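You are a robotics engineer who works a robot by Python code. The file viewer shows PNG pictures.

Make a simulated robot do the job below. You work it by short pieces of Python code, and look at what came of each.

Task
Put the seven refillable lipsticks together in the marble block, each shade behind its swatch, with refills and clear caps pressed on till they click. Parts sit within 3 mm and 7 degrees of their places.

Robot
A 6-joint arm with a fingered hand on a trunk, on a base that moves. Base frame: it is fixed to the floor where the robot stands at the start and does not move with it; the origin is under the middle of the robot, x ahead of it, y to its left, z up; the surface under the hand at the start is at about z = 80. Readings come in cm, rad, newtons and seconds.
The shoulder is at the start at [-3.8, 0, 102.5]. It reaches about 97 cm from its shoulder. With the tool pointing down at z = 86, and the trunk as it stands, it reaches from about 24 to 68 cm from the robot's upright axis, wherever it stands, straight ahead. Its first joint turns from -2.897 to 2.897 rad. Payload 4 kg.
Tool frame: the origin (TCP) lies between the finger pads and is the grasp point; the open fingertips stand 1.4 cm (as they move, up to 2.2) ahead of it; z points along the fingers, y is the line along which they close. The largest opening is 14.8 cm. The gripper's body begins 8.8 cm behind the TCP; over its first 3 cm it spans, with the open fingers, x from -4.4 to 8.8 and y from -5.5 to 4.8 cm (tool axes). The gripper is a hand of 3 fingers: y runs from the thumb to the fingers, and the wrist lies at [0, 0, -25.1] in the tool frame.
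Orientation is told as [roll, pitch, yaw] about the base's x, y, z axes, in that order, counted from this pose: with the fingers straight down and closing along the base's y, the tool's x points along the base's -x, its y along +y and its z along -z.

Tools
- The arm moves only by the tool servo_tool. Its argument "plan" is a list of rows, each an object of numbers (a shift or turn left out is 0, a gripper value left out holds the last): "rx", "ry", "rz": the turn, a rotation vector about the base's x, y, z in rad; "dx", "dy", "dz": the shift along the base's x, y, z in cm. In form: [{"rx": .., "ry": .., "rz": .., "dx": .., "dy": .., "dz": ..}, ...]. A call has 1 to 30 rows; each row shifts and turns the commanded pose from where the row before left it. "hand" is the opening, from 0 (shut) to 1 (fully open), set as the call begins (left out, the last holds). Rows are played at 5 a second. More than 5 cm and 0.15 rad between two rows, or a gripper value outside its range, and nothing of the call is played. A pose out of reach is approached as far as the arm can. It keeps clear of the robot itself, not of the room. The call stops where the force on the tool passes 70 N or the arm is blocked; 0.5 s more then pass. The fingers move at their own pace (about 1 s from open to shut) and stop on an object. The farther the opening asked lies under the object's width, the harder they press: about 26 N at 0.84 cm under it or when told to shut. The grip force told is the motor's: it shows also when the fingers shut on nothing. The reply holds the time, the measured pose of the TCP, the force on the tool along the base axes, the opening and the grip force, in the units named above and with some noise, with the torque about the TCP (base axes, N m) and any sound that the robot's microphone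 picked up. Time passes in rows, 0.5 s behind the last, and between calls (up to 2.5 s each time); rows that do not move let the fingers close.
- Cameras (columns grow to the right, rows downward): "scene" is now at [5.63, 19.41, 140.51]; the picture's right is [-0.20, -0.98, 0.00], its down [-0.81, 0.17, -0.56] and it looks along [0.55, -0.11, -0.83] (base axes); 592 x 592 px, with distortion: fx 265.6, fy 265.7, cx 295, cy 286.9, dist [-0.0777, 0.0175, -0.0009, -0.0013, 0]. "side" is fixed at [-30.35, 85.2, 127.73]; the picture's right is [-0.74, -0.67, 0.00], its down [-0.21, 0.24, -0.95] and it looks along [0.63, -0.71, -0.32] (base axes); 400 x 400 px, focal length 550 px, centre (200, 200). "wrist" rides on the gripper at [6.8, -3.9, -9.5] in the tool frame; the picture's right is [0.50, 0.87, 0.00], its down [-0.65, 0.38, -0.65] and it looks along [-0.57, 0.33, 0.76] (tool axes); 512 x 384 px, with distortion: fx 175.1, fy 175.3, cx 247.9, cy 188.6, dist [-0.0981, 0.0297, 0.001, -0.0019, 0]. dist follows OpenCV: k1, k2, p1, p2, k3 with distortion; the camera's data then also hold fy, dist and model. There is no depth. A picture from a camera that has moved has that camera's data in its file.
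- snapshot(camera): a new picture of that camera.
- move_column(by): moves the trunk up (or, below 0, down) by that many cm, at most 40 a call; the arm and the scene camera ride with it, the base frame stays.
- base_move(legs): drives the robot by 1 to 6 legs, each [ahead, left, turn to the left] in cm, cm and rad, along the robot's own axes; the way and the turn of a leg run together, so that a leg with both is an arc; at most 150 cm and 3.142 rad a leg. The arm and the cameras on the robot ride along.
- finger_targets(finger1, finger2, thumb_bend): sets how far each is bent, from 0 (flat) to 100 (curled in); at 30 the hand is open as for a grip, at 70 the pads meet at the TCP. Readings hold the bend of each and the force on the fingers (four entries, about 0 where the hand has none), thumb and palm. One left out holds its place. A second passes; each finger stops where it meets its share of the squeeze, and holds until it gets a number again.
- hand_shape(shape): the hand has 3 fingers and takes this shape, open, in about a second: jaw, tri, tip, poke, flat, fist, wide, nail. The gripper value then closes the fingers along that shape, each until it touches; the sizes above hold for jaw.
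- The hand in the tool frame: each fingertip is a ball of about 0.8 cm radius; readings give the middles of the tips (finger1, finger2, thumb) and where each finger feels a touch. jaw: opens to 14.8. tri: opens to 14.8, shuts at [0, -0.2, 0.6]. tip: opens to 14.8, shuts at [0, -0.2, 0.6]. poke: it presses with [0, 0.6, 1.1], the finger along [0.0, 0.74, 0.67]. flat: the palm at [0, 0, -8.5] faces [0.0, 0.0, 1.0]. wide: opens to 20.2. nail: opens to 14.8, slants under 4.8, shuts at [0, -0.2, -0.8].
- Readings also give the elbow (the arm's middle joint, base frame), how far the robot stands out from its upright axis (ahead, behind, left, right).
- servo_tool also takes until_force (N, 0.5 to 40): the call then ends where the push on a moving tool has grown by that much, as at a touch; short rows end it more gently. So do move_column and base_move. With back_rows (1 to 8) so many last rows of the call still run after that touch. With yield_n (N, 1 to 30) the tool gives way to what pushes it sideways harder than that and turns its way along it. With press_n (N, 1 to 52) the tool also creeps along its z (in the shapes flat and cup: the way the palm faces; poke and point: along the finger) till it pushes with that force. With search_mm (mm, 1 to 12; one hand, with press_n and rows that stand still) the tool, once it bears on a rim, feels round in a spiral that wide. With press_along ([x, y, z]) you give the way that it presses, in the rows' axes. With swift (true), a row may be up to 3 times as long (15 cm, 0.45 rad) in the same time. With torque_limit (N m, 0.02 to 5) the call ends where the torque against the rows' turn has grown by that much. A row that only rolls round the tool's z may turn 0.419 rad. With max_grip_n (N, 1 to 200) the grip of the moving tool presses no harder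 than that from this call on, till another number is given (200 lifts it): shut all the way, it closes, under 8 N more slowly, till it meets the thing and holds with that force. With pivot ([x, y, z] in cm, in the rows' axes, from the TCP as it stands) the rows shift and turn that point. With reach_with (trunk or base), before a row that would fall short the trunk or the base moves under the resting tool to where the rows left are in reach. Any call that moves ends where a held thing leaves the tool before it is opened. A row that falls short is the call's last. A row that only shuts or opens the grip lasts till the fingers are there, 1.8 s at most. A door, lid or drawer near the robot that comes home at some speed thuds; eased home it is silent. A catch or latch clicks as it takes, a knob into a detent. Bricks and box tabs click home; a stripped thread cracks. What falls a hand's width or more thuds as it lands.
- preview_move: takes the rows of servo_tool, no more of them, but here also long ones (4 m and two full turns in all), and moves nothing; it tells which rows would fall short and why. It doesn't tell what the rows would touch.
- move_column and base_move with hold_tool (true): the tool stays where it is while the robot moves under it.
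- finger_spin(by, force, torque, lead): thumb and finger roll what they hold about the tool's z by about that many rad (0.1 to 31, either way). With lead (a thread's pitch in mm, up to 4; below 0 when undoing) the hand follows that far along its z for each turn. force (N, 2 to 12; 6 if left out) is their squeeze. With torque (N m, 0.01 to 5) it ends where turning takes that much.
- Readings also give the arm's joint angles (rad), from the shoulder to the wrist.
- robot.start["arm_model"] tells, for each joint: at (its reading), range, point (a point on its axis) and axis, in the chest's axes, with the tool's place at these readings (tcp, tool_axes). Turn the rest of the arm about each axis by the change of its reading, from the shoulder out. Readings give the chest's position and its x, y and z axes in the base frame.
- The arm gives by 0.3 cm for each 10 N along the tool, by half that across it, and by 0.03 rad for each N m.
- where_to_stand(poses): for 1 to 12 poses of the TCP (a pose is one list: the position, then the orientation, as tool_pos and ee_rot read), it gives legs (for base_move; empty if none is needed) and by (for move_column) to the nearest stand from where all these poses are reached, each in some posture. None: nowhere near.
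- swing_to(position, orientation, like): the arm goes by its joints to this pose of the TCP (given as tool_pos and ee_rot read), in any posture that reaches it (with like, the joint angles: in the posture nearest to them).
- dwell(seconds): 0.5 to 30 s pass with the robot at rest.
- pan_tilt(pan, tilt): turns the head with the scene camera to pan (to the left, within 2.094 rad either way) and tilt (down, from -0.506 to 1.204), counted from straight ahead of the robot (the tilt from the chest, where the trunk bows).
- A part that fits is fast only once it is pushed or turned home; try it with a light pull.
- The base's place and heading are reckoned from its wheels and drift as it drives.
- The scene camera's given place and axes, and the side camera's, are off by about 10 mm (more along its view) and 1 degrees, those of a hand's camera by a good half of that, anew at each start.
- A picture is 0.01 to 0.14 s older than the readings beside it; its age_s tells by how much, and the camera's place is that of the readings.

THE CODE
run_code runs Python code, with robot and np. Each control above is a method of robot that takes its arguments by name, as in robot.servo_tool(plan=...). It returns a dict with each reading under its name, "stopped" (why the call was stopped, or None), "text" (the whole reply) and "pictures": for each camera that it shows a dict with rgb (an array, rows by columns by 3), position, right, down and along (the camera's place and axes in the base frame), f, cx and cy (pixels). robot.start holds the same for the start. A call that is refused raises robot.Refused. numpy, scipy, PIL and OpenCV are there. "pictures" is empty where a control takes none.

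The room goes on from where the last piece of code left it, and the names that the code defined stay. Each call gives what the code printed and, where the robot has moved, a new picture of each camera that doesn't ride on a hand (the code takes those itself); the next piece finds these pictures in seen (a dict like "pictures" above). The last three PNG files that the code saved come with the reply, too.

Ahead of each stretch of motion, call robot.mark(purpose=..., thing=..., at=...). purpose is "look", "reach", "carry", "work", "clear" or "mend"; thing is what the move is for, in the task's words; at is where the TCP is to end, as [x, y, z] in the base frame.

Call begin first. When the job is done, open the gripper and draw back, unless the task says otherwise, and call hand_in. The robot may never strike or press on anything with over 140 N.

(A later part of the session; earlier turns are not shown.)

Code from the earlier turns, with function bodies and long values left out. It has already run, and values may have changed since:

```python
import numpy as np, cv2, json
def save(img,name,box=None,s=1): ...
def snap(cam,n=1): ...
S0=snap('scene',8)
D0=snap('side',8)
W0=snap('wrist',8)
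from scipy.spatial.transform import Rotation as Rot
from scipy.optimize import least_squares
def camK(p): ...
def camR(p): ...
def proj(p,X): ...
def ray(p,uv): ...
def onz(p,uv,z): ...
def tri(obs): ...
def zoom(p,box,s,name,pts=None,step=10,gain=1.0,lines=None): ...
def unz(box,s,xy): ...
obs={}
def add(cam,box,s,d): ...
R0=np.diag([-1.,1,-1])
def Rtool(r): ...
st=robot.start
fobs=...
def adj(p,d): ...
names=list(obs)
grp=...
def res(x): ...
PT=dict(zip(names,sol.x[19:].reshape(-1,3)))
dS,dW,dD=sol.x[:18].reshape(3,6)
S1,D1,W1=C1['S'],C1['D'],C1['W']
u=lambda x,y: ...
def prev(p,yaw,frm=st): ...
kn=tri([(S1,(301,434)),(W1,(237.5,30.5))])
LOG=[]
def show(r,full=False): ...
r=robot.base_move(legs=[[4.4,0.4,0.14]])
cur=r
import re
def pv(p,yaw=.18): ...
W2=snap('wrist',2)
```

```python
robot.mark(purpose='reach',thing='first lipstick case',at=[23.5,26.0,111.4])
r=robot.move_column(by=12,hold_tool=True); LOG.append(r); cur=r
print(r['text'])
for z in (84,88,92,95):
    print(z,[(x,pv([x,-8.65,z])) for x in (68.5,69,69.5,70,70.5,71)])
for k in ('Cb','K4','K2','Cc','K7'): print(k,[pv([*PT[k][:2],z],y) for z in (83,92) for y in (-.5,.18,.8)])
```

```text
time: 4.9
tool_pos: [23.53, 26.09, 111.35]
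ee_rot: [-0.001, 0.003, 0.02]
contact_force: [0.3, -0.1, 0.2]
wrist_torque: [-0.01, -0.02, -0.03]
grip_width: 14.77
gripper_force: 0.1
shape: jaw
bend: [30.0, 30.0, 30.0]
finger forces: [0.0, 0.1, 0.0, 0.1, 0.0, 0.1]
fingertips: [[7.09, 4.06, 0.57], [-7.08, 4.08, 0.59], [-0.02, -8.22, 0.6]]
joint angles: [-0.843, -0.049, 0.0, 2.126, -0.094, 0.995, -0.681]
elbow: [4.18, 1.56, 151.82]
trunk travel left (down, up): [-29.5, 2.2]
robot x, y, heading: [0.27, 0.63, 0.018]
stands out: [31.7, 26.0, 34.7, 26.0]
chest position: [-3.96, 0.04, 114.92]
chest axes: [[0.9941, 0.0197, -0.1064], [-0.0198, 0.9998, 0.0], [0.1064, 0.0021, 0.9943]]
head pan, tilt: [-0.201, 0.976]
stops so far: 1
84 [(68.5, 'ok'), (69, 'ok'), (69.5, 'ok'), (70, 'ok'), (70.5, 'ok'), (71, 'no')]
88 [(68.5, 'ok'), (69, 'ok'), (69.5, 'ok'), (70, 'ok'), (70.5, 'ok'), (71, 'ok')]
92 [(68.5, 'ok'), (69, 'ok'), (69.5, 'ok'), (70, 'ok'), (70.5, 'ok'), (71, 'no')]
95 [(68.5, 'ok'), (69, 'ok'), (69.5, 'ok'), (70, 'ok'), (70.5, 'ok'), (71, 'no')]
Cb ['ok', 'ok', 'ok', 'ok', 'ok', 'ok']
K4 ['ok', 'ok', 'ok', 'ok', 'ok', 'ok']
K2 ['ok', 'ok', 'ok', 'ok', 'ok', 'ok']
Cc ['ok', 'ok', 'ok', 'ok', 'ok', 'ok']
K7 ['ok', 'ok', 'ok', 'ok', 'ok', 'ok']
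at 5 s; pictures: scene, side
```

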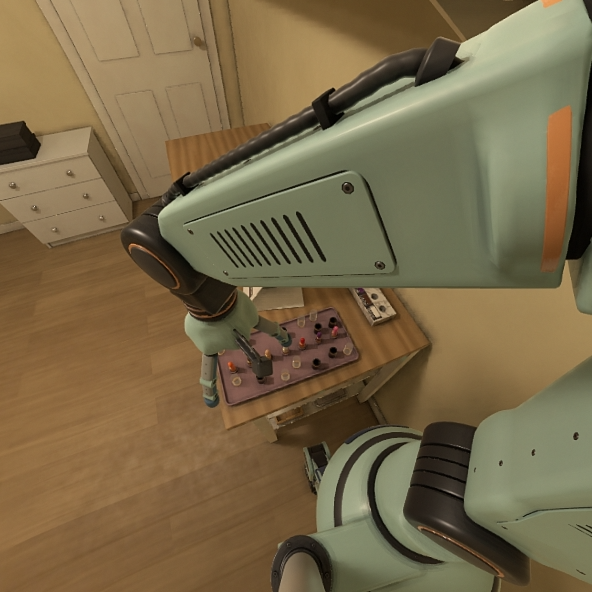

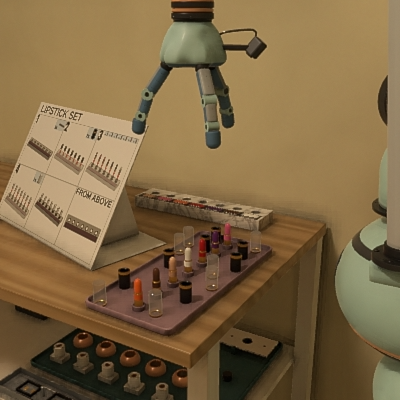

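```python
a_=np.deg2rad(30); tl=np.arccos(0.756)
MOUNT=np.array([[.5,np.cos(a_),0],[-np.cos(a_)*np.cos(tl),.5*np.cos(tl),-np.sin(tl)],[-np.cos(a_)*np.sin(tl),.5*np.sin(tl),np.cos(tl)]])
CM=np.array([6.8,-3.926,-9.5])
def toolpose(w):
    R=camR(w).T@MOUNT; return w['position']-R@CM, R
def eul(R): return Rot.from_matrix(R@R0).as_euler('xyz')
def Ryaw(y): return Rot.from_euler('z',y).as_matrix()@R0
WP=[]
def look(tag='',n=1):
    global now
    w=snap('wrist',n); w['tag']=tag; w['tp'],w['tR']=toolpose(w); w['rd']={k:v for k,v in cur.items() if k not in('pictures','text')}; WP.append(w); now=w; return w
def smooth_path(pts,rad):
    pts=[np.array(p,float) for p in pts]; out=[pts[0]]
    for i in range(1,len(pts)-1):
        a,b,c=pts[i-1],pts[i],pts[i+1]; la,lc=np.linalg.norm(b-a),np.linalg.norm(c-b)
        rr=rad[i-1] if hasattr(rad,'__len__') else rad
        ra,rc=(rr if hasattr(rr,'__len__') else (rr,rr))
        ra=min(ra,la*(1 if i==1 else .5)); rc=min(rc,lc*(1 if i==len(pts)-2 else .5))
        p0=b+(a-b)/max(la,1e-9)*ra; p1=b+(c-b)/max(lc,1e-9)*rc
        for t in np.linspace(0,1,15): out.append((1-t)**2*p0+2*t*(1-t)*b+t*t*p1)
    out.append(pts[-1]); return np.array(out)
def rows_for(p0,Rs,way,Rg,vmax=3.6,rad=3,rw=(0,1),nmin=1,ramp=3.0):
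    P=smooth_path([p0]+list(way),rad); s=np.r_[0,np.cumsum(np.linalg.norm(np.diff(P,axis=0),axis=1))]; L=s[-1]
    rv=Rot.from_matrix(Rg@Rs.T).as_rotvec()
    for n in range(nmin,31):
        k=np.arange(n)+.5; v=np.minimum(1,np.minimum(k,n-k)/ramp); v=np.sin(v*np.pi/2); f=np.r_[0,np.cumsum(v)]/v.sum()
        g=np.clip((f-rw[0])/(rw[1]-rw[0]),0,1)
        if np.max(np.diff(f))*L<=vmax and np.max(np.diff(g))*np.linalg.norm(rv)<=.14 and f[1]*L<=vmax*.3: break
    Q=np.stack([np.interp(f*L,s,P[:,i]) for i in range(3)],1)
    return [dict(dx=float(d[0]),dy=float(d[1]),dz=float(d[2]),rx=float(e*rv[0]),ry=float(e*rv[1]),rz=float(e*rv[2])) for d,e in zip(np.diff(Q,axis=0),np.diff(g))],Q
def servo(plan,tag='',quiet=False,**kw):
    global cur
    r=robot.servo_tool(plan=plan,**kw); LOG.append(r); cur=r; w=look(tag)
    if not quiet:
        print(f"[{tag}] t {r['time']} tp {np.round(w['tp'],2)} e {np.round(eul(w['tR']),3)} F {r['contact_force']} T {r['wrist_torque']} w {r['grip_width']} g {r['gripper_force']} ff {r['finger forces']}")
        ex=[l for l in r['text'].split('\n') if not any(l.startswith(k) for k in ('time','tool_pos','ee_rot','contact_force','wrist_torque','grip_width','gripper_force','shape','bend','finger forces','fingertips','joint angles','elbow','trunk travel','robot x','stands out','chest','head pan','stops so far'))]
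        if ex: print('    ',' | '.join(ex))
    return r
def go(way,yaw,tag='',vmax=3.6,rad=3,rw=(0,1),nmin=1,**kw):
    way=np.atleast_2d(np.array(way,float))
    rows,Q=rows_for(now['tp'],now['tR'],way,Ryaw(yaw),vmax,rad,rw,nmin)
    return servo(rows,tag,**kw)
W0['tp'],W0['tR']=toolpose(W0); print(W0['tp'],eul(W0['tR']))
w=look('start'); print(w['tp'],eul(w['tR']))
S2=snap('scene',2); D2=snap('side',2)
YB=0.19
robot.mark(purpose='reach',thing='first lipstick case',at=[26.95,24.2,83.0])
r=go([[26.95,24.2,90.5]],YB,'hover Ca',hand=3.8/14.8)
print(r['text']); print(list(r['pictures']))
def wc(w,d=None):
    d=HE if d is None else d
    q=dict(w); Rt=w['tR']; R=camR(w)@Rot.from_rotvec(Rt@d[3:6]).as_matrix().T
    q['position']=w['position']+Rt@d[:3]; q['right'],q['down'],q['along']=R; return q
HE=np.r_[R0@dW[:3],R0@dW[3:]]
w=wc(now); zoom(w,(0,0,512,384),2.5,'w.png',pts=proj(w,np.array([PT[k] for k in PT if (PT[k]-w['position'])@w['along']>3])),gain=1.3,step=20)
D3=snap('side',2); zoom(D3,(90,120,280,330),6,'d.png',gain=1.3)
```

```text
[ 23.37500924  25.51624497 111.43956051] [-0.00046156 -0.00020167 -0.00078928]
[ 23.52471949  26.19290724 111.20558171] [-0.00064905  0.00174804  0.01973143]
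[hover Ca] t 7.0 tp [27.02 24.05 90.6 ] e [-0.001 -0.001  0.189] F [-0.1, -1.3, 0.0] T [0.01, -0.03, -0.01] w 4.32 g 5.4 ff [0.0, 0.0, 0.0, 0.1, 0.0, 0.1]
     joints allow a turn about the tool's z of: [3.84, -2.094]
time: 7.0
tool_pos: [26.88, 24.06, 90.66]
ee_rot: [0.001, -0.002, 0.191]
contact_force: [-0.1, -1.3, 0.0]
wrist_torque: [0.01, -0.03, -0.01]
grip_width: 4.32
gripper_force: 5.4
shape: jaw
bend: [61.0, 61.0, 57.0]
finger forces: [0.0, 0.0, 0.0, 0.1, 0.0, 0.1]
fingertips: [[2.22, 1.18, 0.54], [-2.19, 1.19, 0.52], [0.09, -3.07, 0.6]]
joint angles: [-0.691, 0.389, 0.0, 2.29, -0.183, 0.386, -0.883]
elbow: [15.66, 11.66, 146.52]
joints allow a turn about the tool's z of: [3.84, -2.094]
trunk travel left (down, up): [-29.5, 2.2]
robot x, y, heading: [0.26, 0.63, 0.018]
stands out: [32.6, 26.0, 34.6, 26.0]
chest position: [-4.01, 0.03, 114.91]
chest axes: [[0.9942, 0.0197, -0.1061], [-0.0198, 0.9998, 0.0], [0.1061, 0.0021, 0.9944]]
head pan, tilt: [-0.201, 0.976]
stops so far: 1
[]
at 7 s; pictures: scene, side, w.png, d.png
```

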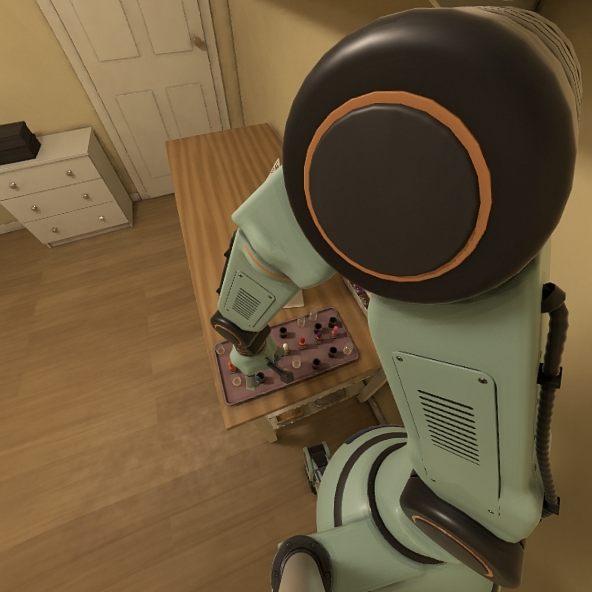

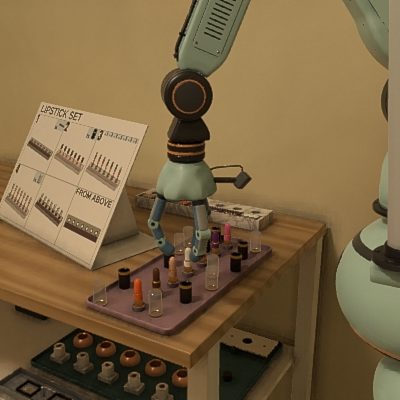

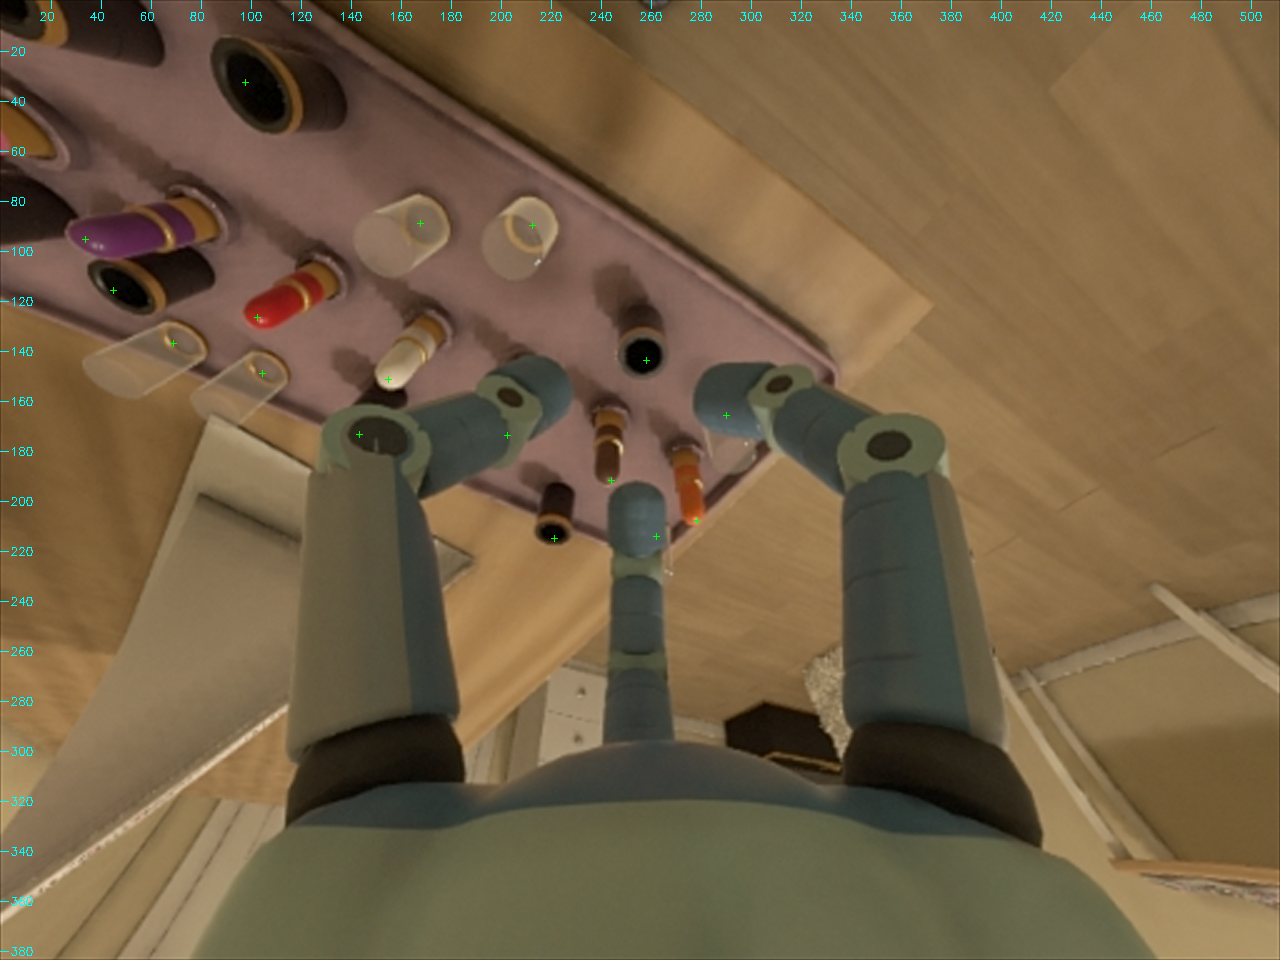

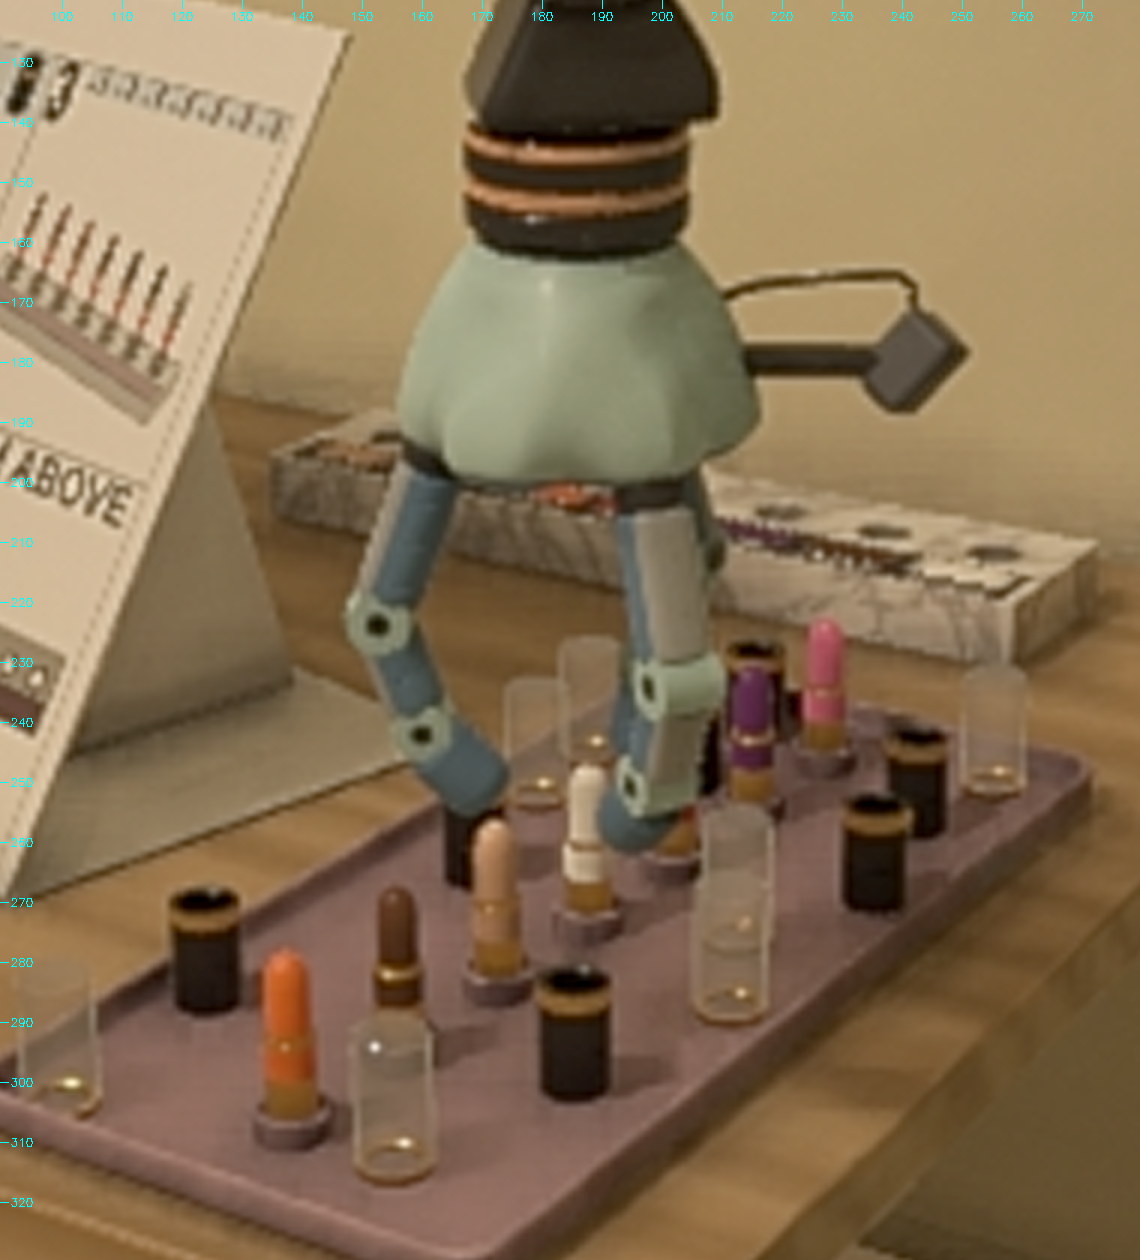

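```python
D1=adj(D0,dD)
def fing_pt(cam,uv,tp,tR,ang,off):
    rad_=tR@np.array([np.cos(ang),np.sin(ang),0]); n=np.cross(tR[:,2],rad_)
    if n@(cam['position']-tp)<0: n=-n
    v=ray(cam,uv)[0]; t=((tp+n*off-cam['position'])@n)/(v@n); X=cam['position']+t*v-tp
    return np.round([X@rad_,X@tR[:,2]],2)
a2=np.deg2rad(150)
for xy,off in [((305,390),0),((184,558),.9),((144,688),.85),((135,756),0)]: print('open',fing_pt(D1,unz((120,0),6,xy),W0['tp'],W0['tR'],a2,off))
for xy,off in [((432,455),0),((378,625),.9),((423,734),.85),((475,779),0)]: print('now',fing_pt(D1,unz((90,120),6,xy),now['tp'],now['tR'],a2,off))
w=wc(now)
zoom(w,(190,60,330,230),7,'w.png',gain=1.3)
zoom(w,(0,0,200,180),6,'w2.png',gain=1.3)
```

```text
open [ 3.59 -8.27]
open [ 6.39 -4.4 ]
open [ 7.51 -1.25]
open [8.07 0.59]
now [ 3.66 -8.75]
now [ 5.11 -4.29]
now [ 4.   -1.15]
now [2.69 0.53]
at 7 s; pictures: w.png, w2.png
```

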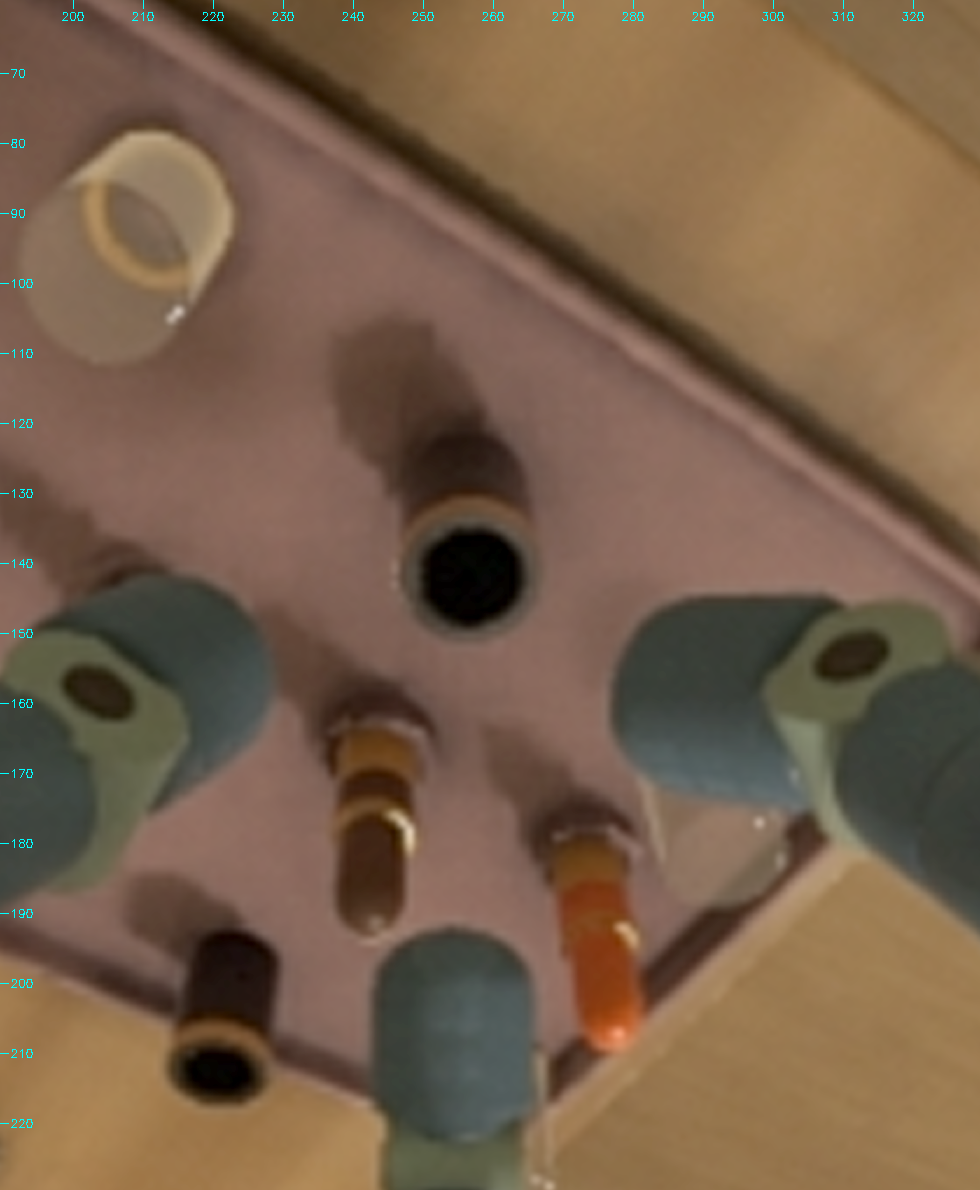

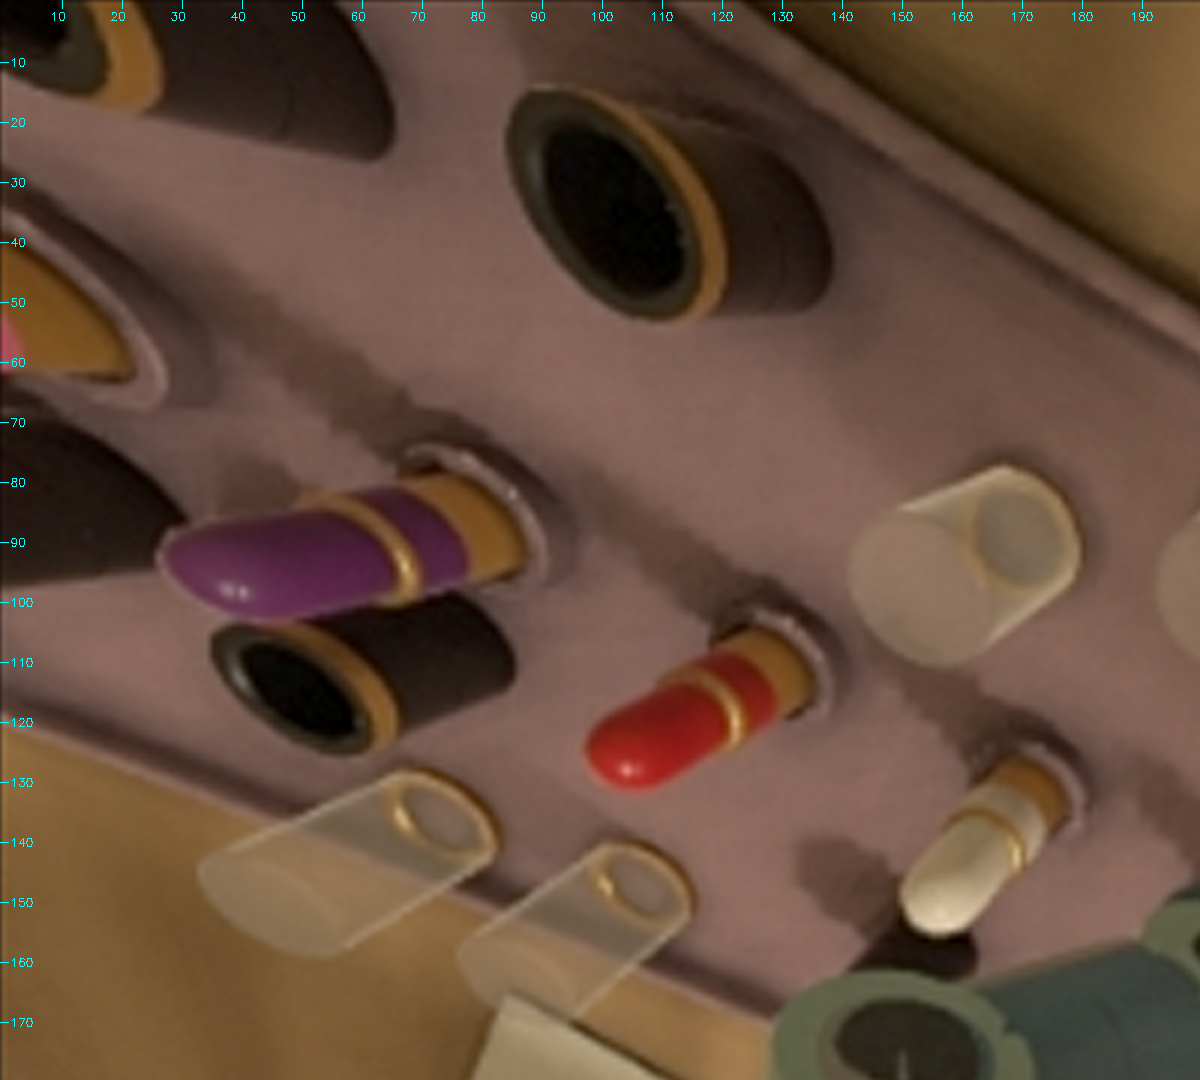

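```python
AM=robot.start['arm_model']
def FK(rd):
    q=np.array(rd['joint angles'])-np.array(AM['at']); p=np.array(AM['tcp'],float); R=np.array(AM['tool_axes'],float).T
    u_,s_,v_=np.linalg.svd(R); R=u_@v_
    for i in range(6,-1,-1):
        ax=np.array(AM['axis'][i],float)
        if not ax.any(): continue
        Q=Rot.from_rotvec(ax/np.linalg.norm(ax)*q[i]).as_matrix(); c=np.array(AM['point'][i]); p=c+Q@(p-c); R=Q@R
    C=np.array(rd['chest axes']).T; u_,s_,v_=np.linalg.svd(C); C=u_@v_
    return np.array(rd['chest position'])+C@p, C@R
W0['rd']=st; W2['rd']=LOG[0]; W2['tp'],W2['tR']=toolpose(W2)
for w in [W0,W2]+WP:
    p,R=FK(w['rd']); print(np.round(p,2),np.round(eul(R),4),'| rd',np.round(w['rd']['tool_pos']-p,2),w['rd']['ee_rot'],'| cam',np.round(w['tp']-p,2),np.round(eul(w['tR']),4))
for i in range(2): print(snap('wrist')['position'])
```

```text
[ 23.46  25.38 111.42] [ 0.0007 -0.0007 -0.0007] | rd [-0.03 -0.05 -0.08] [0.001, 0.001, 0.0] | cam [-0.09  0.14  0.02] [-0.0005 -0.0002 -0.0008]
[ 23.6   25.99 111.35] [ 0.0007 -0.0007  0.0191] | rd [-0.17 -0.    0.12] [-0.001, 0.002, 0.02] | cam [-0.06 -0.    0.04] [-0.0021  0.0004  0.0193]
[ 23.59  26.02 111.14] [0.001  0.0002 0.0213] | rd [-0.06  0.07  0.21] [-0.001, 0.003, 0.02] | cam [-0.07  0.17  0.07] [-0.0006  0.0017  0.0197]
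[26.96 23.93 90.49] [-0.0005 -0.0008  0.1898] | rd [-0.08  0.13  0.17] [0.001, -0.002, 0.191] | cam [0.07 0.12 0.11] [-0.0013 -0.001   0.1887]
[ 21.07  18.93 100.1 ]
[ 21.07  18.93 100.1 ]
at 7 s; pictures: none, as the robot has not moved
```

```python
FKB=np.array([-.04,.08,.08])
def fuse(w):
    p,R=FK(w['rd']); pc,Rc=toolpose(w)
    w['tp']=(p+FKB+pc+np.array(w['rd']['tool_pos']))/3
    w['tR']=Ryaw(0); e=(1.5*eul(R)+eul(Rc)+np.array(w['rd']['ee_rot']))/3.5; w['tR']=Rot.from_euler('xyz',e).as_matrix()@R0
    return w
def look(tag='',n=1):
    global now
    w=snap('wrist',n); del w['f32']; w['tag']=tag; w['rd']={k:v for k,v in cur.items() if k not in('pictures','text')}; fuse(w); WP.append(w); now=w; return w
for w in [W0,W2]+WP: fuse(w)
def wc(w,he=None,dv=None):
    he=HE if he is None else he
    dv=w.get('dv',np.zeros(6)) if dv is None else dv
    Rt=Rot.from_rotvec(dv[3:]).as_matrix()@w['tR']; q=dict(w)
    q['position']=w['tp']+dv[:3]+Rt@(CM+he[:3]); q['right'],q['down'],q['along']=(MOUNT@Rot.from_rotvec(he[3:6]).as_matrix().T)@Rt.T
    return q
def toolcam(w,he=None):
    q=dict(w); q['tp']=np.zeros(3); q['tR']=np.eye(3); return wc(q,he,np.zeros(6))
V1=now
o1={}
for k,v in dict(Ca=(470,577),Cg=(218,1073),K2=(157,210),brown=(371,903),orange=(609,1020)).items(): o1[k]=unz((190,60),7,v)
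for k,v in dict(Cb=(619,208),Cd=(300,691),K3=(1020,529),K5=(442,817),K6=(645,885),red=(634,745),white=(942,895),purple=(232,566)).items(): o1[k]=unz((0,0),6,v)
ft0=np.array(st['fingertips'])
def res(x):
    dS,he,dD,ep,dv0,dv1=x[:6],x[6:12],x[12:18],x[19:22],x[22:28],x[28:34]; dz=x[18]
    cams=dict(S=adj(S0,dS),D=adj(D0,dD),W=wc(W0,he,dv0)); c1=wc(V1,he,dv1)
    X=dict(zip(names,x[34:].reshape(-1,3))); r=[]
    Rz=Rot.from_euler('z',ep[2]).as_matrix()
    for k in names:
        for c,uv in obs[k].items(): r+=list((proj(cams[c],Rz@X[k]+[ep[0],ep[1],0])[0]-uv)/0.35)
        if k in o1: r+=list((proj(c1,X[k])[0]-o1[k])/(0.4 if k[0].isupper() else .8))
    tps=W0['tp']+dv0[:3]+ft0@W0['tR'].T
    for c in 'SWD':
        for t,uv in zip(tps,fobs[c]):
            if uv is not None: r+=list((proj(cams[c],t+[0,0,dz])[0]-uv)/(1.5 if c=='W' else 0.7))
    # finger2 lies in the plane of the nominal camera
    r.append((proj(toolcam(V1,he),[-2.34,1.35,.6])[0,0]-254.3)/.4)
    for g in grp:
        z=np.array([X[k][2] for k in g]); r+=list((z-z.mean())/0.02)
    for i,(a,b) in enumerate([(1,.017),(.55,.01),(1,.017)]):
        r+=list(x[6*i:6*i+3]/a)+list(x[6*i+3:6*i+6]/b)
    r+=list(ep/[.1,.1,.002])
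    for dv in (dv0,dv1): r+=list(dv/[.04,.04,.04,.001,.001,.001])
    r.append(dz/0.2)
    return np.array(r)
x0=np.r_[dS,HE,dD,np.zeros(16),np.array([PT[k] for k in names]).ravel()]
sol=least_squares(res,x0,loss='soft_l1')
sd=np.sqrt(np.diag(np.linalg.inv(sol.jac.T@sol.jac)))
print(np.round(sol.x[:34],3),np.sqrt(np.mean(sol.fun**2))); print(np.round(sd[:34],3))
PT=dict(zip(names,sol.x[34:].reshape(-1,3))); HE=sol.x[6:12]; dD=sol.x[12:18]; dS=sol.x[:6]
for i,k in enumerate(names): print(k,np.round(PT[k],2),np.round(sd[34+3*i:37+3*i],2))
```

```text
[ 0.739  0.018 -0.589 -0.01  -0.009 -0.001 -0.114 -0.475 -0.368  0.012
 -0.004 -0.003 -0.106 -0.238 -0.695  0.004  0.007 -0.001  0.009  0.016
 -0.027 -0.    -0.003  0.004 -0.034  0.     0.    -0.     0.003 -0.004
  0.039 -0.    -0.     0.   ] 0.6896836888972848
[0.178 0.259 0.292 0.005 0.004 0.005 0.099 0.088 0.224 0.004 0.004 0.005
 0.419 0.426 0.321 0.002 0.003 0.005 0.19  0.078 0.08  0.002 0.039 0.039
 0.058 0.001 0.001 0.001 0.039 0.039 0.062 0.001 0.001 0.001]
H1 [68.92 -8.92 82.42] [0.48 0.32 0.3 ]
H2 [64.28 -9.81 82.42] [0.44 0.3  0.3 ]
H3 [ 59.61 -10.76  82.42] [0.41 0.29 0.3 ]
H4 [ 54.92 -11.72  82.42] [0.38 0.28 0.3 ]
H5 [ 50.24 -12.62  82.42] [0.35 0.27 0.3 ]
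H6 [ 45.57 -13.58  82.42] [0.33 0.26 0.3 ]
H7 [ 40.9  -14.6   82.42] [0.31 0.26 0.3 ]
Bfl [70.83 -3.55 82.42] [0.47 0.31 0.3 ]
Bfr [ 72.56 -11.16  82.42] [0.52 0.35 0.3 ]
Bnr [ 38.43 -18.22  82.42] [0.33 0.29 0.3 ]
Bnl [ 37.06 -10.2   82.42] [0.28 0.22 0.3 ]
Ca [26.9  24.36 83.57] [0.1  0.08 0.25]
Cb [27.95  9.34 83.57] [0.14 0.1  0.25]
Cc [30.27  4.12 83.57] [0.17 0.13 0.25]
Cd [38.19  6.53 83.57] [0.2  0.14 0.25]
Ce [39.23  1.77 83.57] [0.22 0.16 0.25]
orange [30.91 31.52 85.21] [0.12 0.1  0.25]
brown [31.67 26.59 85.21] [0.12 0.1  0.25]
white [33.43 16.74 85.21] [0.14 0.1  0.25]
red [34.13 11.91 85.21] [0.16 0.11 0.25]
purple [35.01  6.99 85.21] [0.18 0.13 0.25]
pink [35.96  2.07 85.21] [0.2  0.15 0.25]
K1 [27.44 30.92 80.4 ] [0.12 0.1  0.27]
K2 [26.61 17.89 80.4 ] [0.12 0.09 0.27]
K3 [29.41 14.31 80.41] [0.14 0.1  0.27]
K4 [30.45 -0.42 80.41] [0.2  0.16 0.27]
K5 [42.66  6.81 80.41] [0.24 0.16 0.27]
K6 [41.47 10.77 80.41] [0.21 0.13 0.27]
K7 [36.92 34.88 80.41] [0.17 0.13 0.27]
Cf [38.61 16.59 83.57] [0.18 0.13 0.25]
Cg [38.49 27.99 83.57] [0.15 0.12 0.25]
nude [32.65 21.72 85.21] [0.14 0.11 0.25]
at 7 s; pictures: none, as the robot has not moved
```

```python
ZT=80.33
CASES=['Ca','Cb','Cc','Cd','Ce','Cf','Cg']; REF=['nude','pink','orange','red','purple','brown','white']; CAPS=['K%d'%i for i in range(1,8)]; HOL=['H%d'%i for i in range(1,8)]
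def shape_of(k):
    if k[0]=='C': return [(1.03,ZT+3.2)]
    if k[0]=='K': return [(1.1,ZT+4.15)]
    return [(.62,ZT+5.55),(.75,ZT+2.95),(1.08,ZT+.75)]
ontray=set(CASES+REF+CAPS); BLK={}
def obstacles(skip=()):
    o=[]
    for k in ontray:
        if k in skip: continue
        for r_,z in shape_of(k): o.append((PT[k][0],PT[k][1],r_,z,k))
    for h,sh in BLK.items():
        if h in skip: continue
        for r_,z in sh: o.append((PT[h][0],PT[h][1],r_,z,h))
    return o
def finger_pts(w):
    rt=w/2+.8; J3=(rt+1.3+.12*(2.7-rt),-1.15); J2=(5.1-.35*(2.7-rt),-4.3); B=(3.6,-8.5); T=(rt,.58)
    P=[]
    for a,b,ra,rb in [(T,J3,1.0,1.05),(J3,J2,1.0,1.1),(J2,B,1.1,1.0)]:
        for t in np.linspace(0,1,7): P.append((a[0]+t*(b[0]-a[0]),a[1]+t*(b[1]-a[1]),ra+t*(rb-ra)))
    return np.array(P)
def clear(p,yaw,w,ob):
    F=finger_pts(w); A=yaw+np.deg2rad([30,150,270])
    X=(p[0]+np.outer(np.cos(A),F[:,0])).ravel(); Y=(p[1]+np.outer(np.sin(A),F[:,0])).ravel(); Z=np.tile(p[2]-F[:,1],3); Rr=np.tile(F[:,2],3)
    if not ob: return 9,''
    O=np.array([o[:4] for o in ob]); dh=np.maximum(np.hypot(X[:,None]-O[:,0],Y[:,None]-O[:,1])-O[:,2],0); dv=np.maximum(Z[:,None]-O[:,3],0)
    d=np.hypot(dh,dv)-Rr[:,None]; i=np.unravel_index(np.argmin(d),d.shape); return d[i],ob[i[1]][4]
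ys=np.deg2rad(np.arange(-50,71,10))
print('      ',np.round(np.rad2deg(ys)).astype(int))
sv=set(ontray)
for k in CASES:
    print(k,np.array([round(clear([*PT[k][:2],ZT+3.3],y,3.3,obstacles([k]))[0],1) for y in ys]))
ontray-=set(CASES)
for k in REF:
    print(k,np.array([round(clear([*PT[k][:2],ZT+3.2],y,2.8,obstacles([k]))[0],1) for y in ys]))
ontray-=set(REF)
for k in CAPS:
    print(k,np.array([round(clear([*PT[k][:2],ZT+3.6],y,3.5,obstacles([k]))[0],1) for y in ys]))
ontray=set()
for nm,sh,z,w_ in [('case',[(1.03,84)],84.1,3.0),('ref',[(1.03,84),(.75,85),(.62,87.7)],85.3,2.6),('cap',[(1.1,88.1)],87.5,3.2)]:
    BLK={h:sh for h in HOL}
    print(nm,np.array([round(clear([*PT['H4'][:2],z],y,w_,obstacles(['H4']))[0],1) for y in ys]))
    BLK={h:sh for h in HOL[:3]}
    print(nm,'far only',np.array([round(clear([*PT['H4'][:2],z],y,w_,obstacles(['H4']))[0],1) for y in ys]))
    BLK={h:sh for h in HOL[4:]}
    print(nm,'near only',np.array([round(clear([*PT['H4'][:2],z],y,w_,obstacles(['H4']))[0],1) for y in ys]))
BLK={}; ontray=sv
```

```text
[-50 -40 -30 -20 -10   0  10  20  30  40  50  60  70]
Ca [ 0.4  0.7  0.7 -0.  -0.5 -0.5 -0.   0.6  1.4  1.   0.7  0.4  0.4]
Cb [ 0.3  1.   1.5  1.   0.7  0.8  0.6  0.2 -0.3 -0.6 -0.6 -0.2  0.3]
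Cc [ 0.1  0.3  0.3 -0.3 -0.8 -1.  -1.  -0.6  0.   0.6  0.8  0.3  0.1]
Cd [-0.3 -0.8 -1.  -1.  -0.7 -0.5 -1.  -1.  -1.  -0.7 -0.2  0.2 -0.3]
Ce [-0.2 -0.1  0.1  0.5  0.1 -0.3 -0.8 -1.  -1.  -0.8 -0.3 -0.  -0.2]
Cf [ 0.6  0.5  0.8  1.4  1.6  0.8  0.1 -0.5 -0.7 -0.3  0.4  1.   0.6]
Cg [1.1 1.2 1.5 2.  2.5 2.3 2.3 1.7 1.2 0.9 1.1 1.3 1.1]
nude [-0.7 -0.5  0.1  0.8  0.1 -0.5 -0.6 -0.4  0.3  0.9  0.2 -0.4 -0.7]
pink [-0.7 -0.5  0.1  0.8  1.5  2.1  2.1  1.6  1.   0.6  0.2 -0.4 -0.7]
orange [-0.4  0.2  0.6  0.8  0.1 -0.5 -0.7 -0.9 -1.  -1.  -1.  -0.9 -0.4]
red [-0.8 -0.4  0.2  0.3 -0.1 -0.4 -0.7 -0.4  0.2  0.7 -0.  -0.6 -0.8]
purple [-0.7 -0.4  0.2  0.9  0.2 -0.4 -0.7 -0.5  0.1  0.8  0.2 -0.4 -0.7]
brown [-0.7 -0.4  0.2  0.4  0.2 -0.4 -0.7 -0.5  0.1  0.8  0.1 -0.5 -0.7]
white [-0.8 -0.4  0.2  0.7 -0.  -0.6 -0.8 -0.4  0.2 -0.2 -0.7 -0.8 -0.8]
K1 [5.8 5.2 4.7 4.3 4.2 4.2 4.5 4.9 5.4 6.  6.7 6.4 5.8]
K2 [ 0.3  0.9  1.5  1.8  1.3  0.7  0.1 -0.5 -0.9 -1.  -0.7 -0.3  0.3]
K3 [ 0.1 -0.5 -0.9 -1.  -0.7 -0.3  0.3  0.9  1.5  1.8  1.3  0.7  0.1]
K4 [8.3 8.6 8.7 8.2 7.9 7.8 7.8 8.1 8.6 8.9 8.5 8.3 8.3]
K5 [-1.  -1.  -1.  -0.5  0.1  0.7  1.2  1.4  0.9  0.3 -0.3 -0.8 -1. ]
K6 [ 1.2  1.4  0.9  0.3 -0.3 -0.8 -1.  -1.  -1.  -0.5  0.1  0.7  1.2]
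K7 [4.5 4.9 5.4 6.  6.7 6.4 5.8 5.2 4.7 4.3 4.2 4.2 4.5]
case [ 0.6  0.3 -0.  -0.2 -0.1  0.2  0.6  0.2 -0.1 -0.2 -0.1  0.2  0.6]
case far only [ 0.7  0.3 -0.  -0.2 -0.1  0.2  0.6  1.1  1.6  2.   1.7  1.2  0.7]
case near only [ 0.6  1.1  1.6  2.1  1.7  1.2  0.7  0.2 -0.1 -0.2 -0.1  0.2  0.6]
ref [ 0.7  0.2 -0.5 -0.8 -0.6 -0.1  0.6  0.1 -0.5 -0.8 -0.6 -0.   0.7]
ref far only [ 0.9  0.2 -0.5 -0.8 -0.6 -0.1  0.6  1.3  1.8  2.2  1.9  1.5  0.9]
ref near only [ 0.7  1.3  1.8  2.2  1.9  1.5  0.8  0.1 -0.5 -0.8 -0.6 -0.   0.7]
cap [ 0.3 -0.1 -0.6 -0.7 -0.6 -0.3  0.3 -0.2 -0.6 -0.7 -0.6 -0.2  0.3]
cap far only [ 0.4 -0.1 -0.6 -0.7 -0.6 -0.3  0.3  0.9  1.5  2.   1.6  1.   0.4]
cap near only [ 0.3  0.9  1.5  2.   1.6  1.   0.4 -0.2 -0.6 -0.7 -0.6 -0.2  0.3]
at 7 s; pictures: none, as the robot has not moved
```

```python
def best_yaw(k,z,w,lo=-50,hi=70,skip=None):
    ob=obstacles([k]); Y=np.deg2rad(np.arange(lo,hi+.1,1)); c=np.array([clear([*PT[k][:2],z],y,w,ob)[0] for y in Y]); return Y[np.argmax(c)],c.max()
y,c=best_yaw('Ca',83.65,3.2); print(np.rad2deg(y),c)
p=PT['Ca']
robot.mark(purpose='reach',thing='lipstick case',at=[p[0],p[1],83.65])
r=go([[p[0],p[1],87.8],[p[0],p[1],83.65]],y,'at Ca',vmax=1.3,rad=1,rw=(0,.45),hand=3.2/14.8)
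print(r['fingertips'],r['bend'])
w=wc(now); 
def circ(c,r,n=48): t=np.linspace(0,2*np.pi,n+1); return np.array(c)+np.c_[r*np.cos(t),r*np.sin(t),0*t]
zoom(w,(190,110,320,230),8,'w.png',gain=1.3,lines=[proj(w,circ(p,1.0))],pts=proj(w,[[now['tp'][0],now['tp'][1],p[2]]]))
zoom(w,(0,0,512,384),2.5,'w2.png',pts=proj(w,np.array([PT[k] for k in PT if (PT[k]-w['position'])@w['along']>3])),gain=1.3,step=20)
D3=snap('side',2); zoom(D3,(140,230,240,330),10,'d.png',gain=1.3)
```

```text
31.0 1.4002091812968074
[at Ca] t 9.1 tp [26.92 24.34 83.65] e [-0.001  0.002  0.54 ] F [-0.2, 0.4, 0.3] T [0.0, 0.01, 0.02] w 3.34 g 0.1 ff [0.0, 0.0, 0.1, 0.0, 0.0, 0.1]
     joints allow a turn about the tool's z of: [4.014, -1.92]
[[2.15, 1.2, 0.61], [-2.14, 1.17, 0.53], [-0.01, -2.32, 0.6]] [62.0, 61.0, 61.0]
at 9 s; pictures: scene, side, w.png, w2.png, d.png
```

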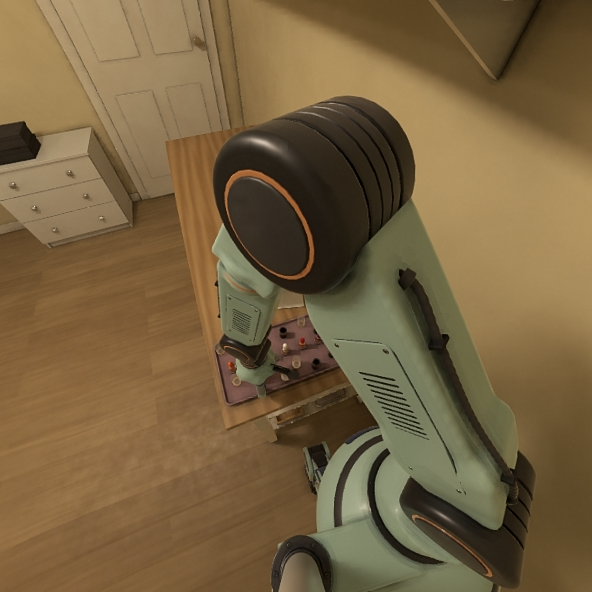

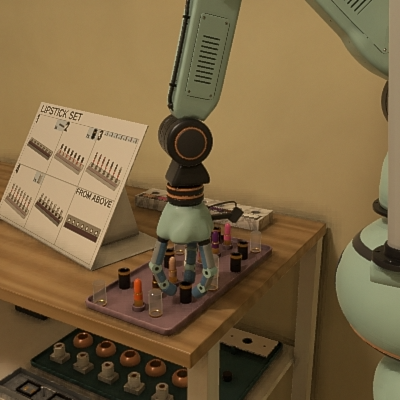

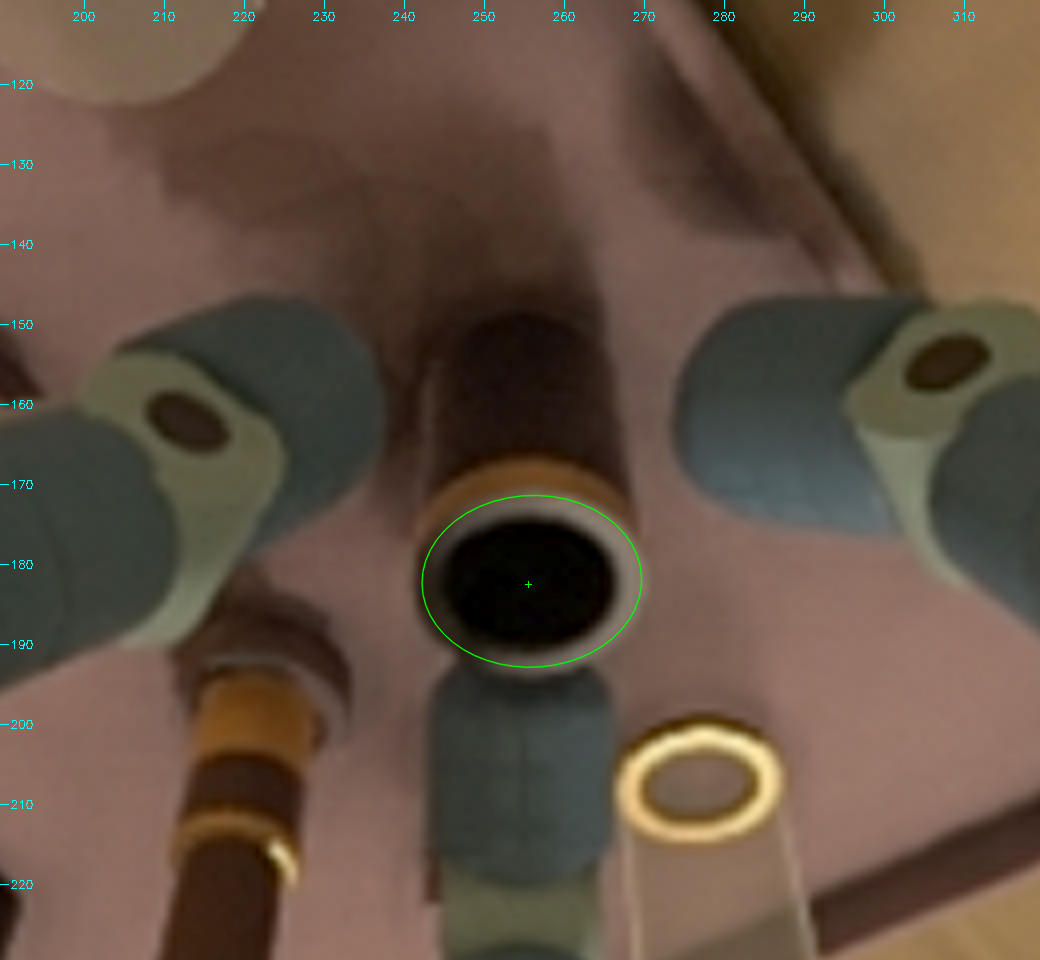

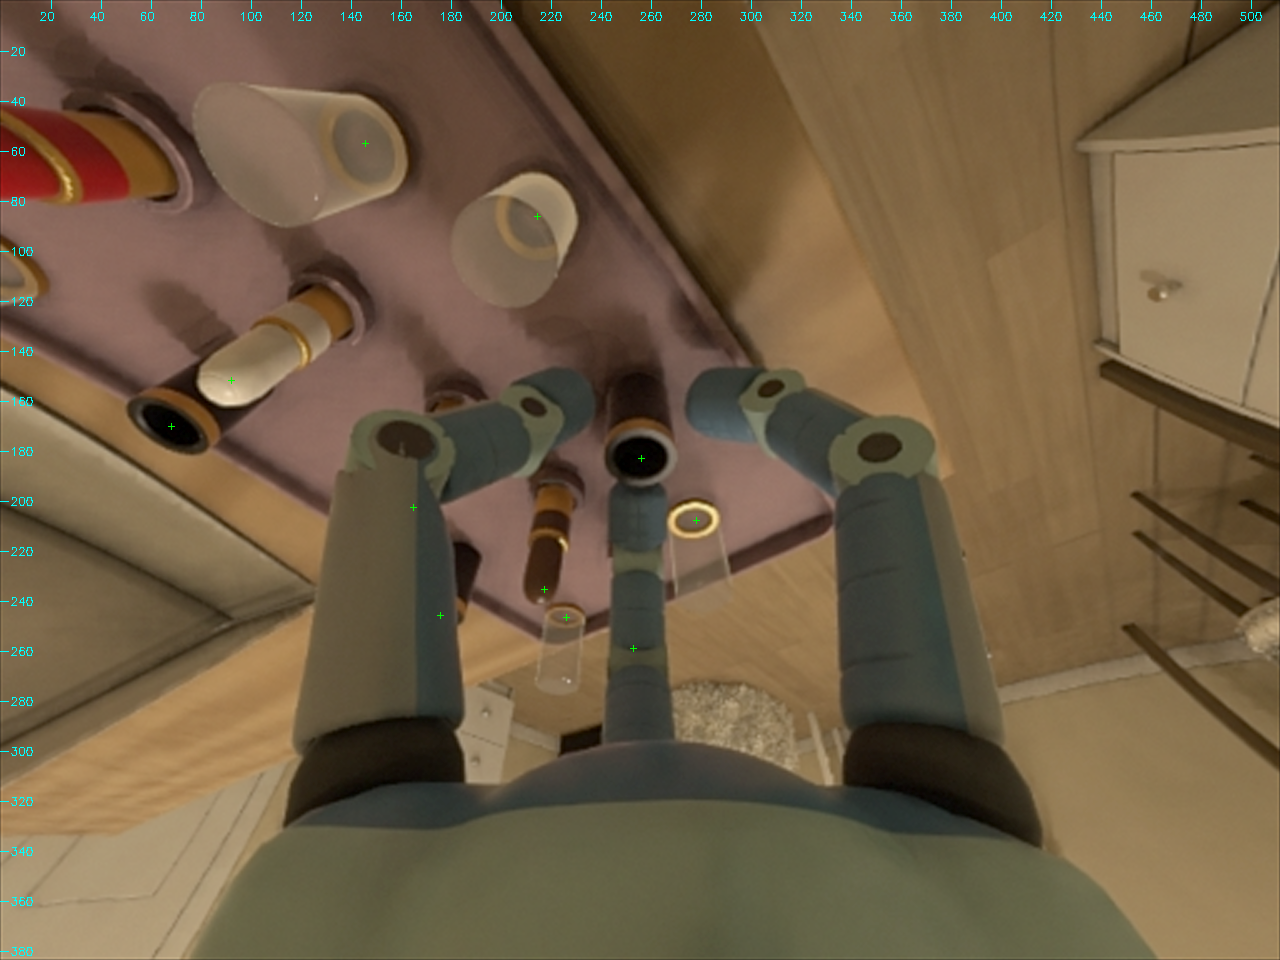

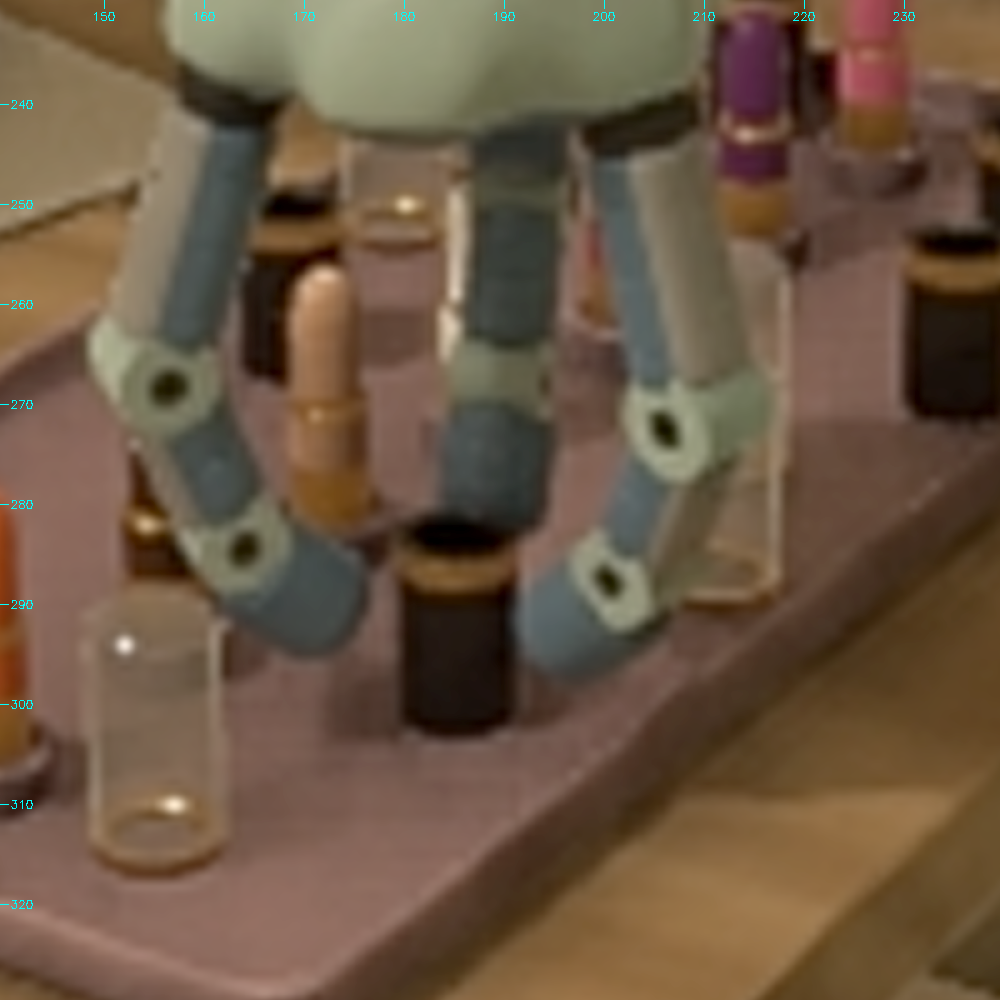

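```python
V2=now; D4=D3
r=servo([dict(dz=0.12),{},{}],'grip Ca',hand=0.0,max_grip_n=12)
print(r['fingertips'],r['bend'])
w=wc(now); V3=now
zoom(w,(190,110,320,230),8,'w.png',gain=1.3,lines=[proj(w,circ(p,1.0))],pts=proj(w,[[now['tp'][0],now['tp'][1],p[2]]]))
D3=snap('side',2); zoom(D3,(140,230,240,330),10,'d.png',gain=1.3)
```

```text
[grip Ca] t 10.1 tp [26.87 24.33 83.87] e [-0.001  0.002  0.54 ] F [-0.1, -0.7, -0.1] T [0.0, 0.0, -0.02] w 1.94 g 12.0 ff [4.7, 4.5, 0.0, 0.0, 4.3, 0.0]
     mean force: [-0.4, -0.05, 0.31] | touch: [[0.91, 0.58, 0.64], [-0.9, 0.47, 0.61], [-0.07, -1.07, 0.52]] | joints allow a turn about the tool's z of: [4.189, -1.92]
[[1.39, 0.84, 0.53], [-1.42, 0.73, 0.6], [0.01, -1.64, 0.52]] [65.0, 66.0, 64.0]
at 10 s; pictures: scene, side, w.png, d.png
```

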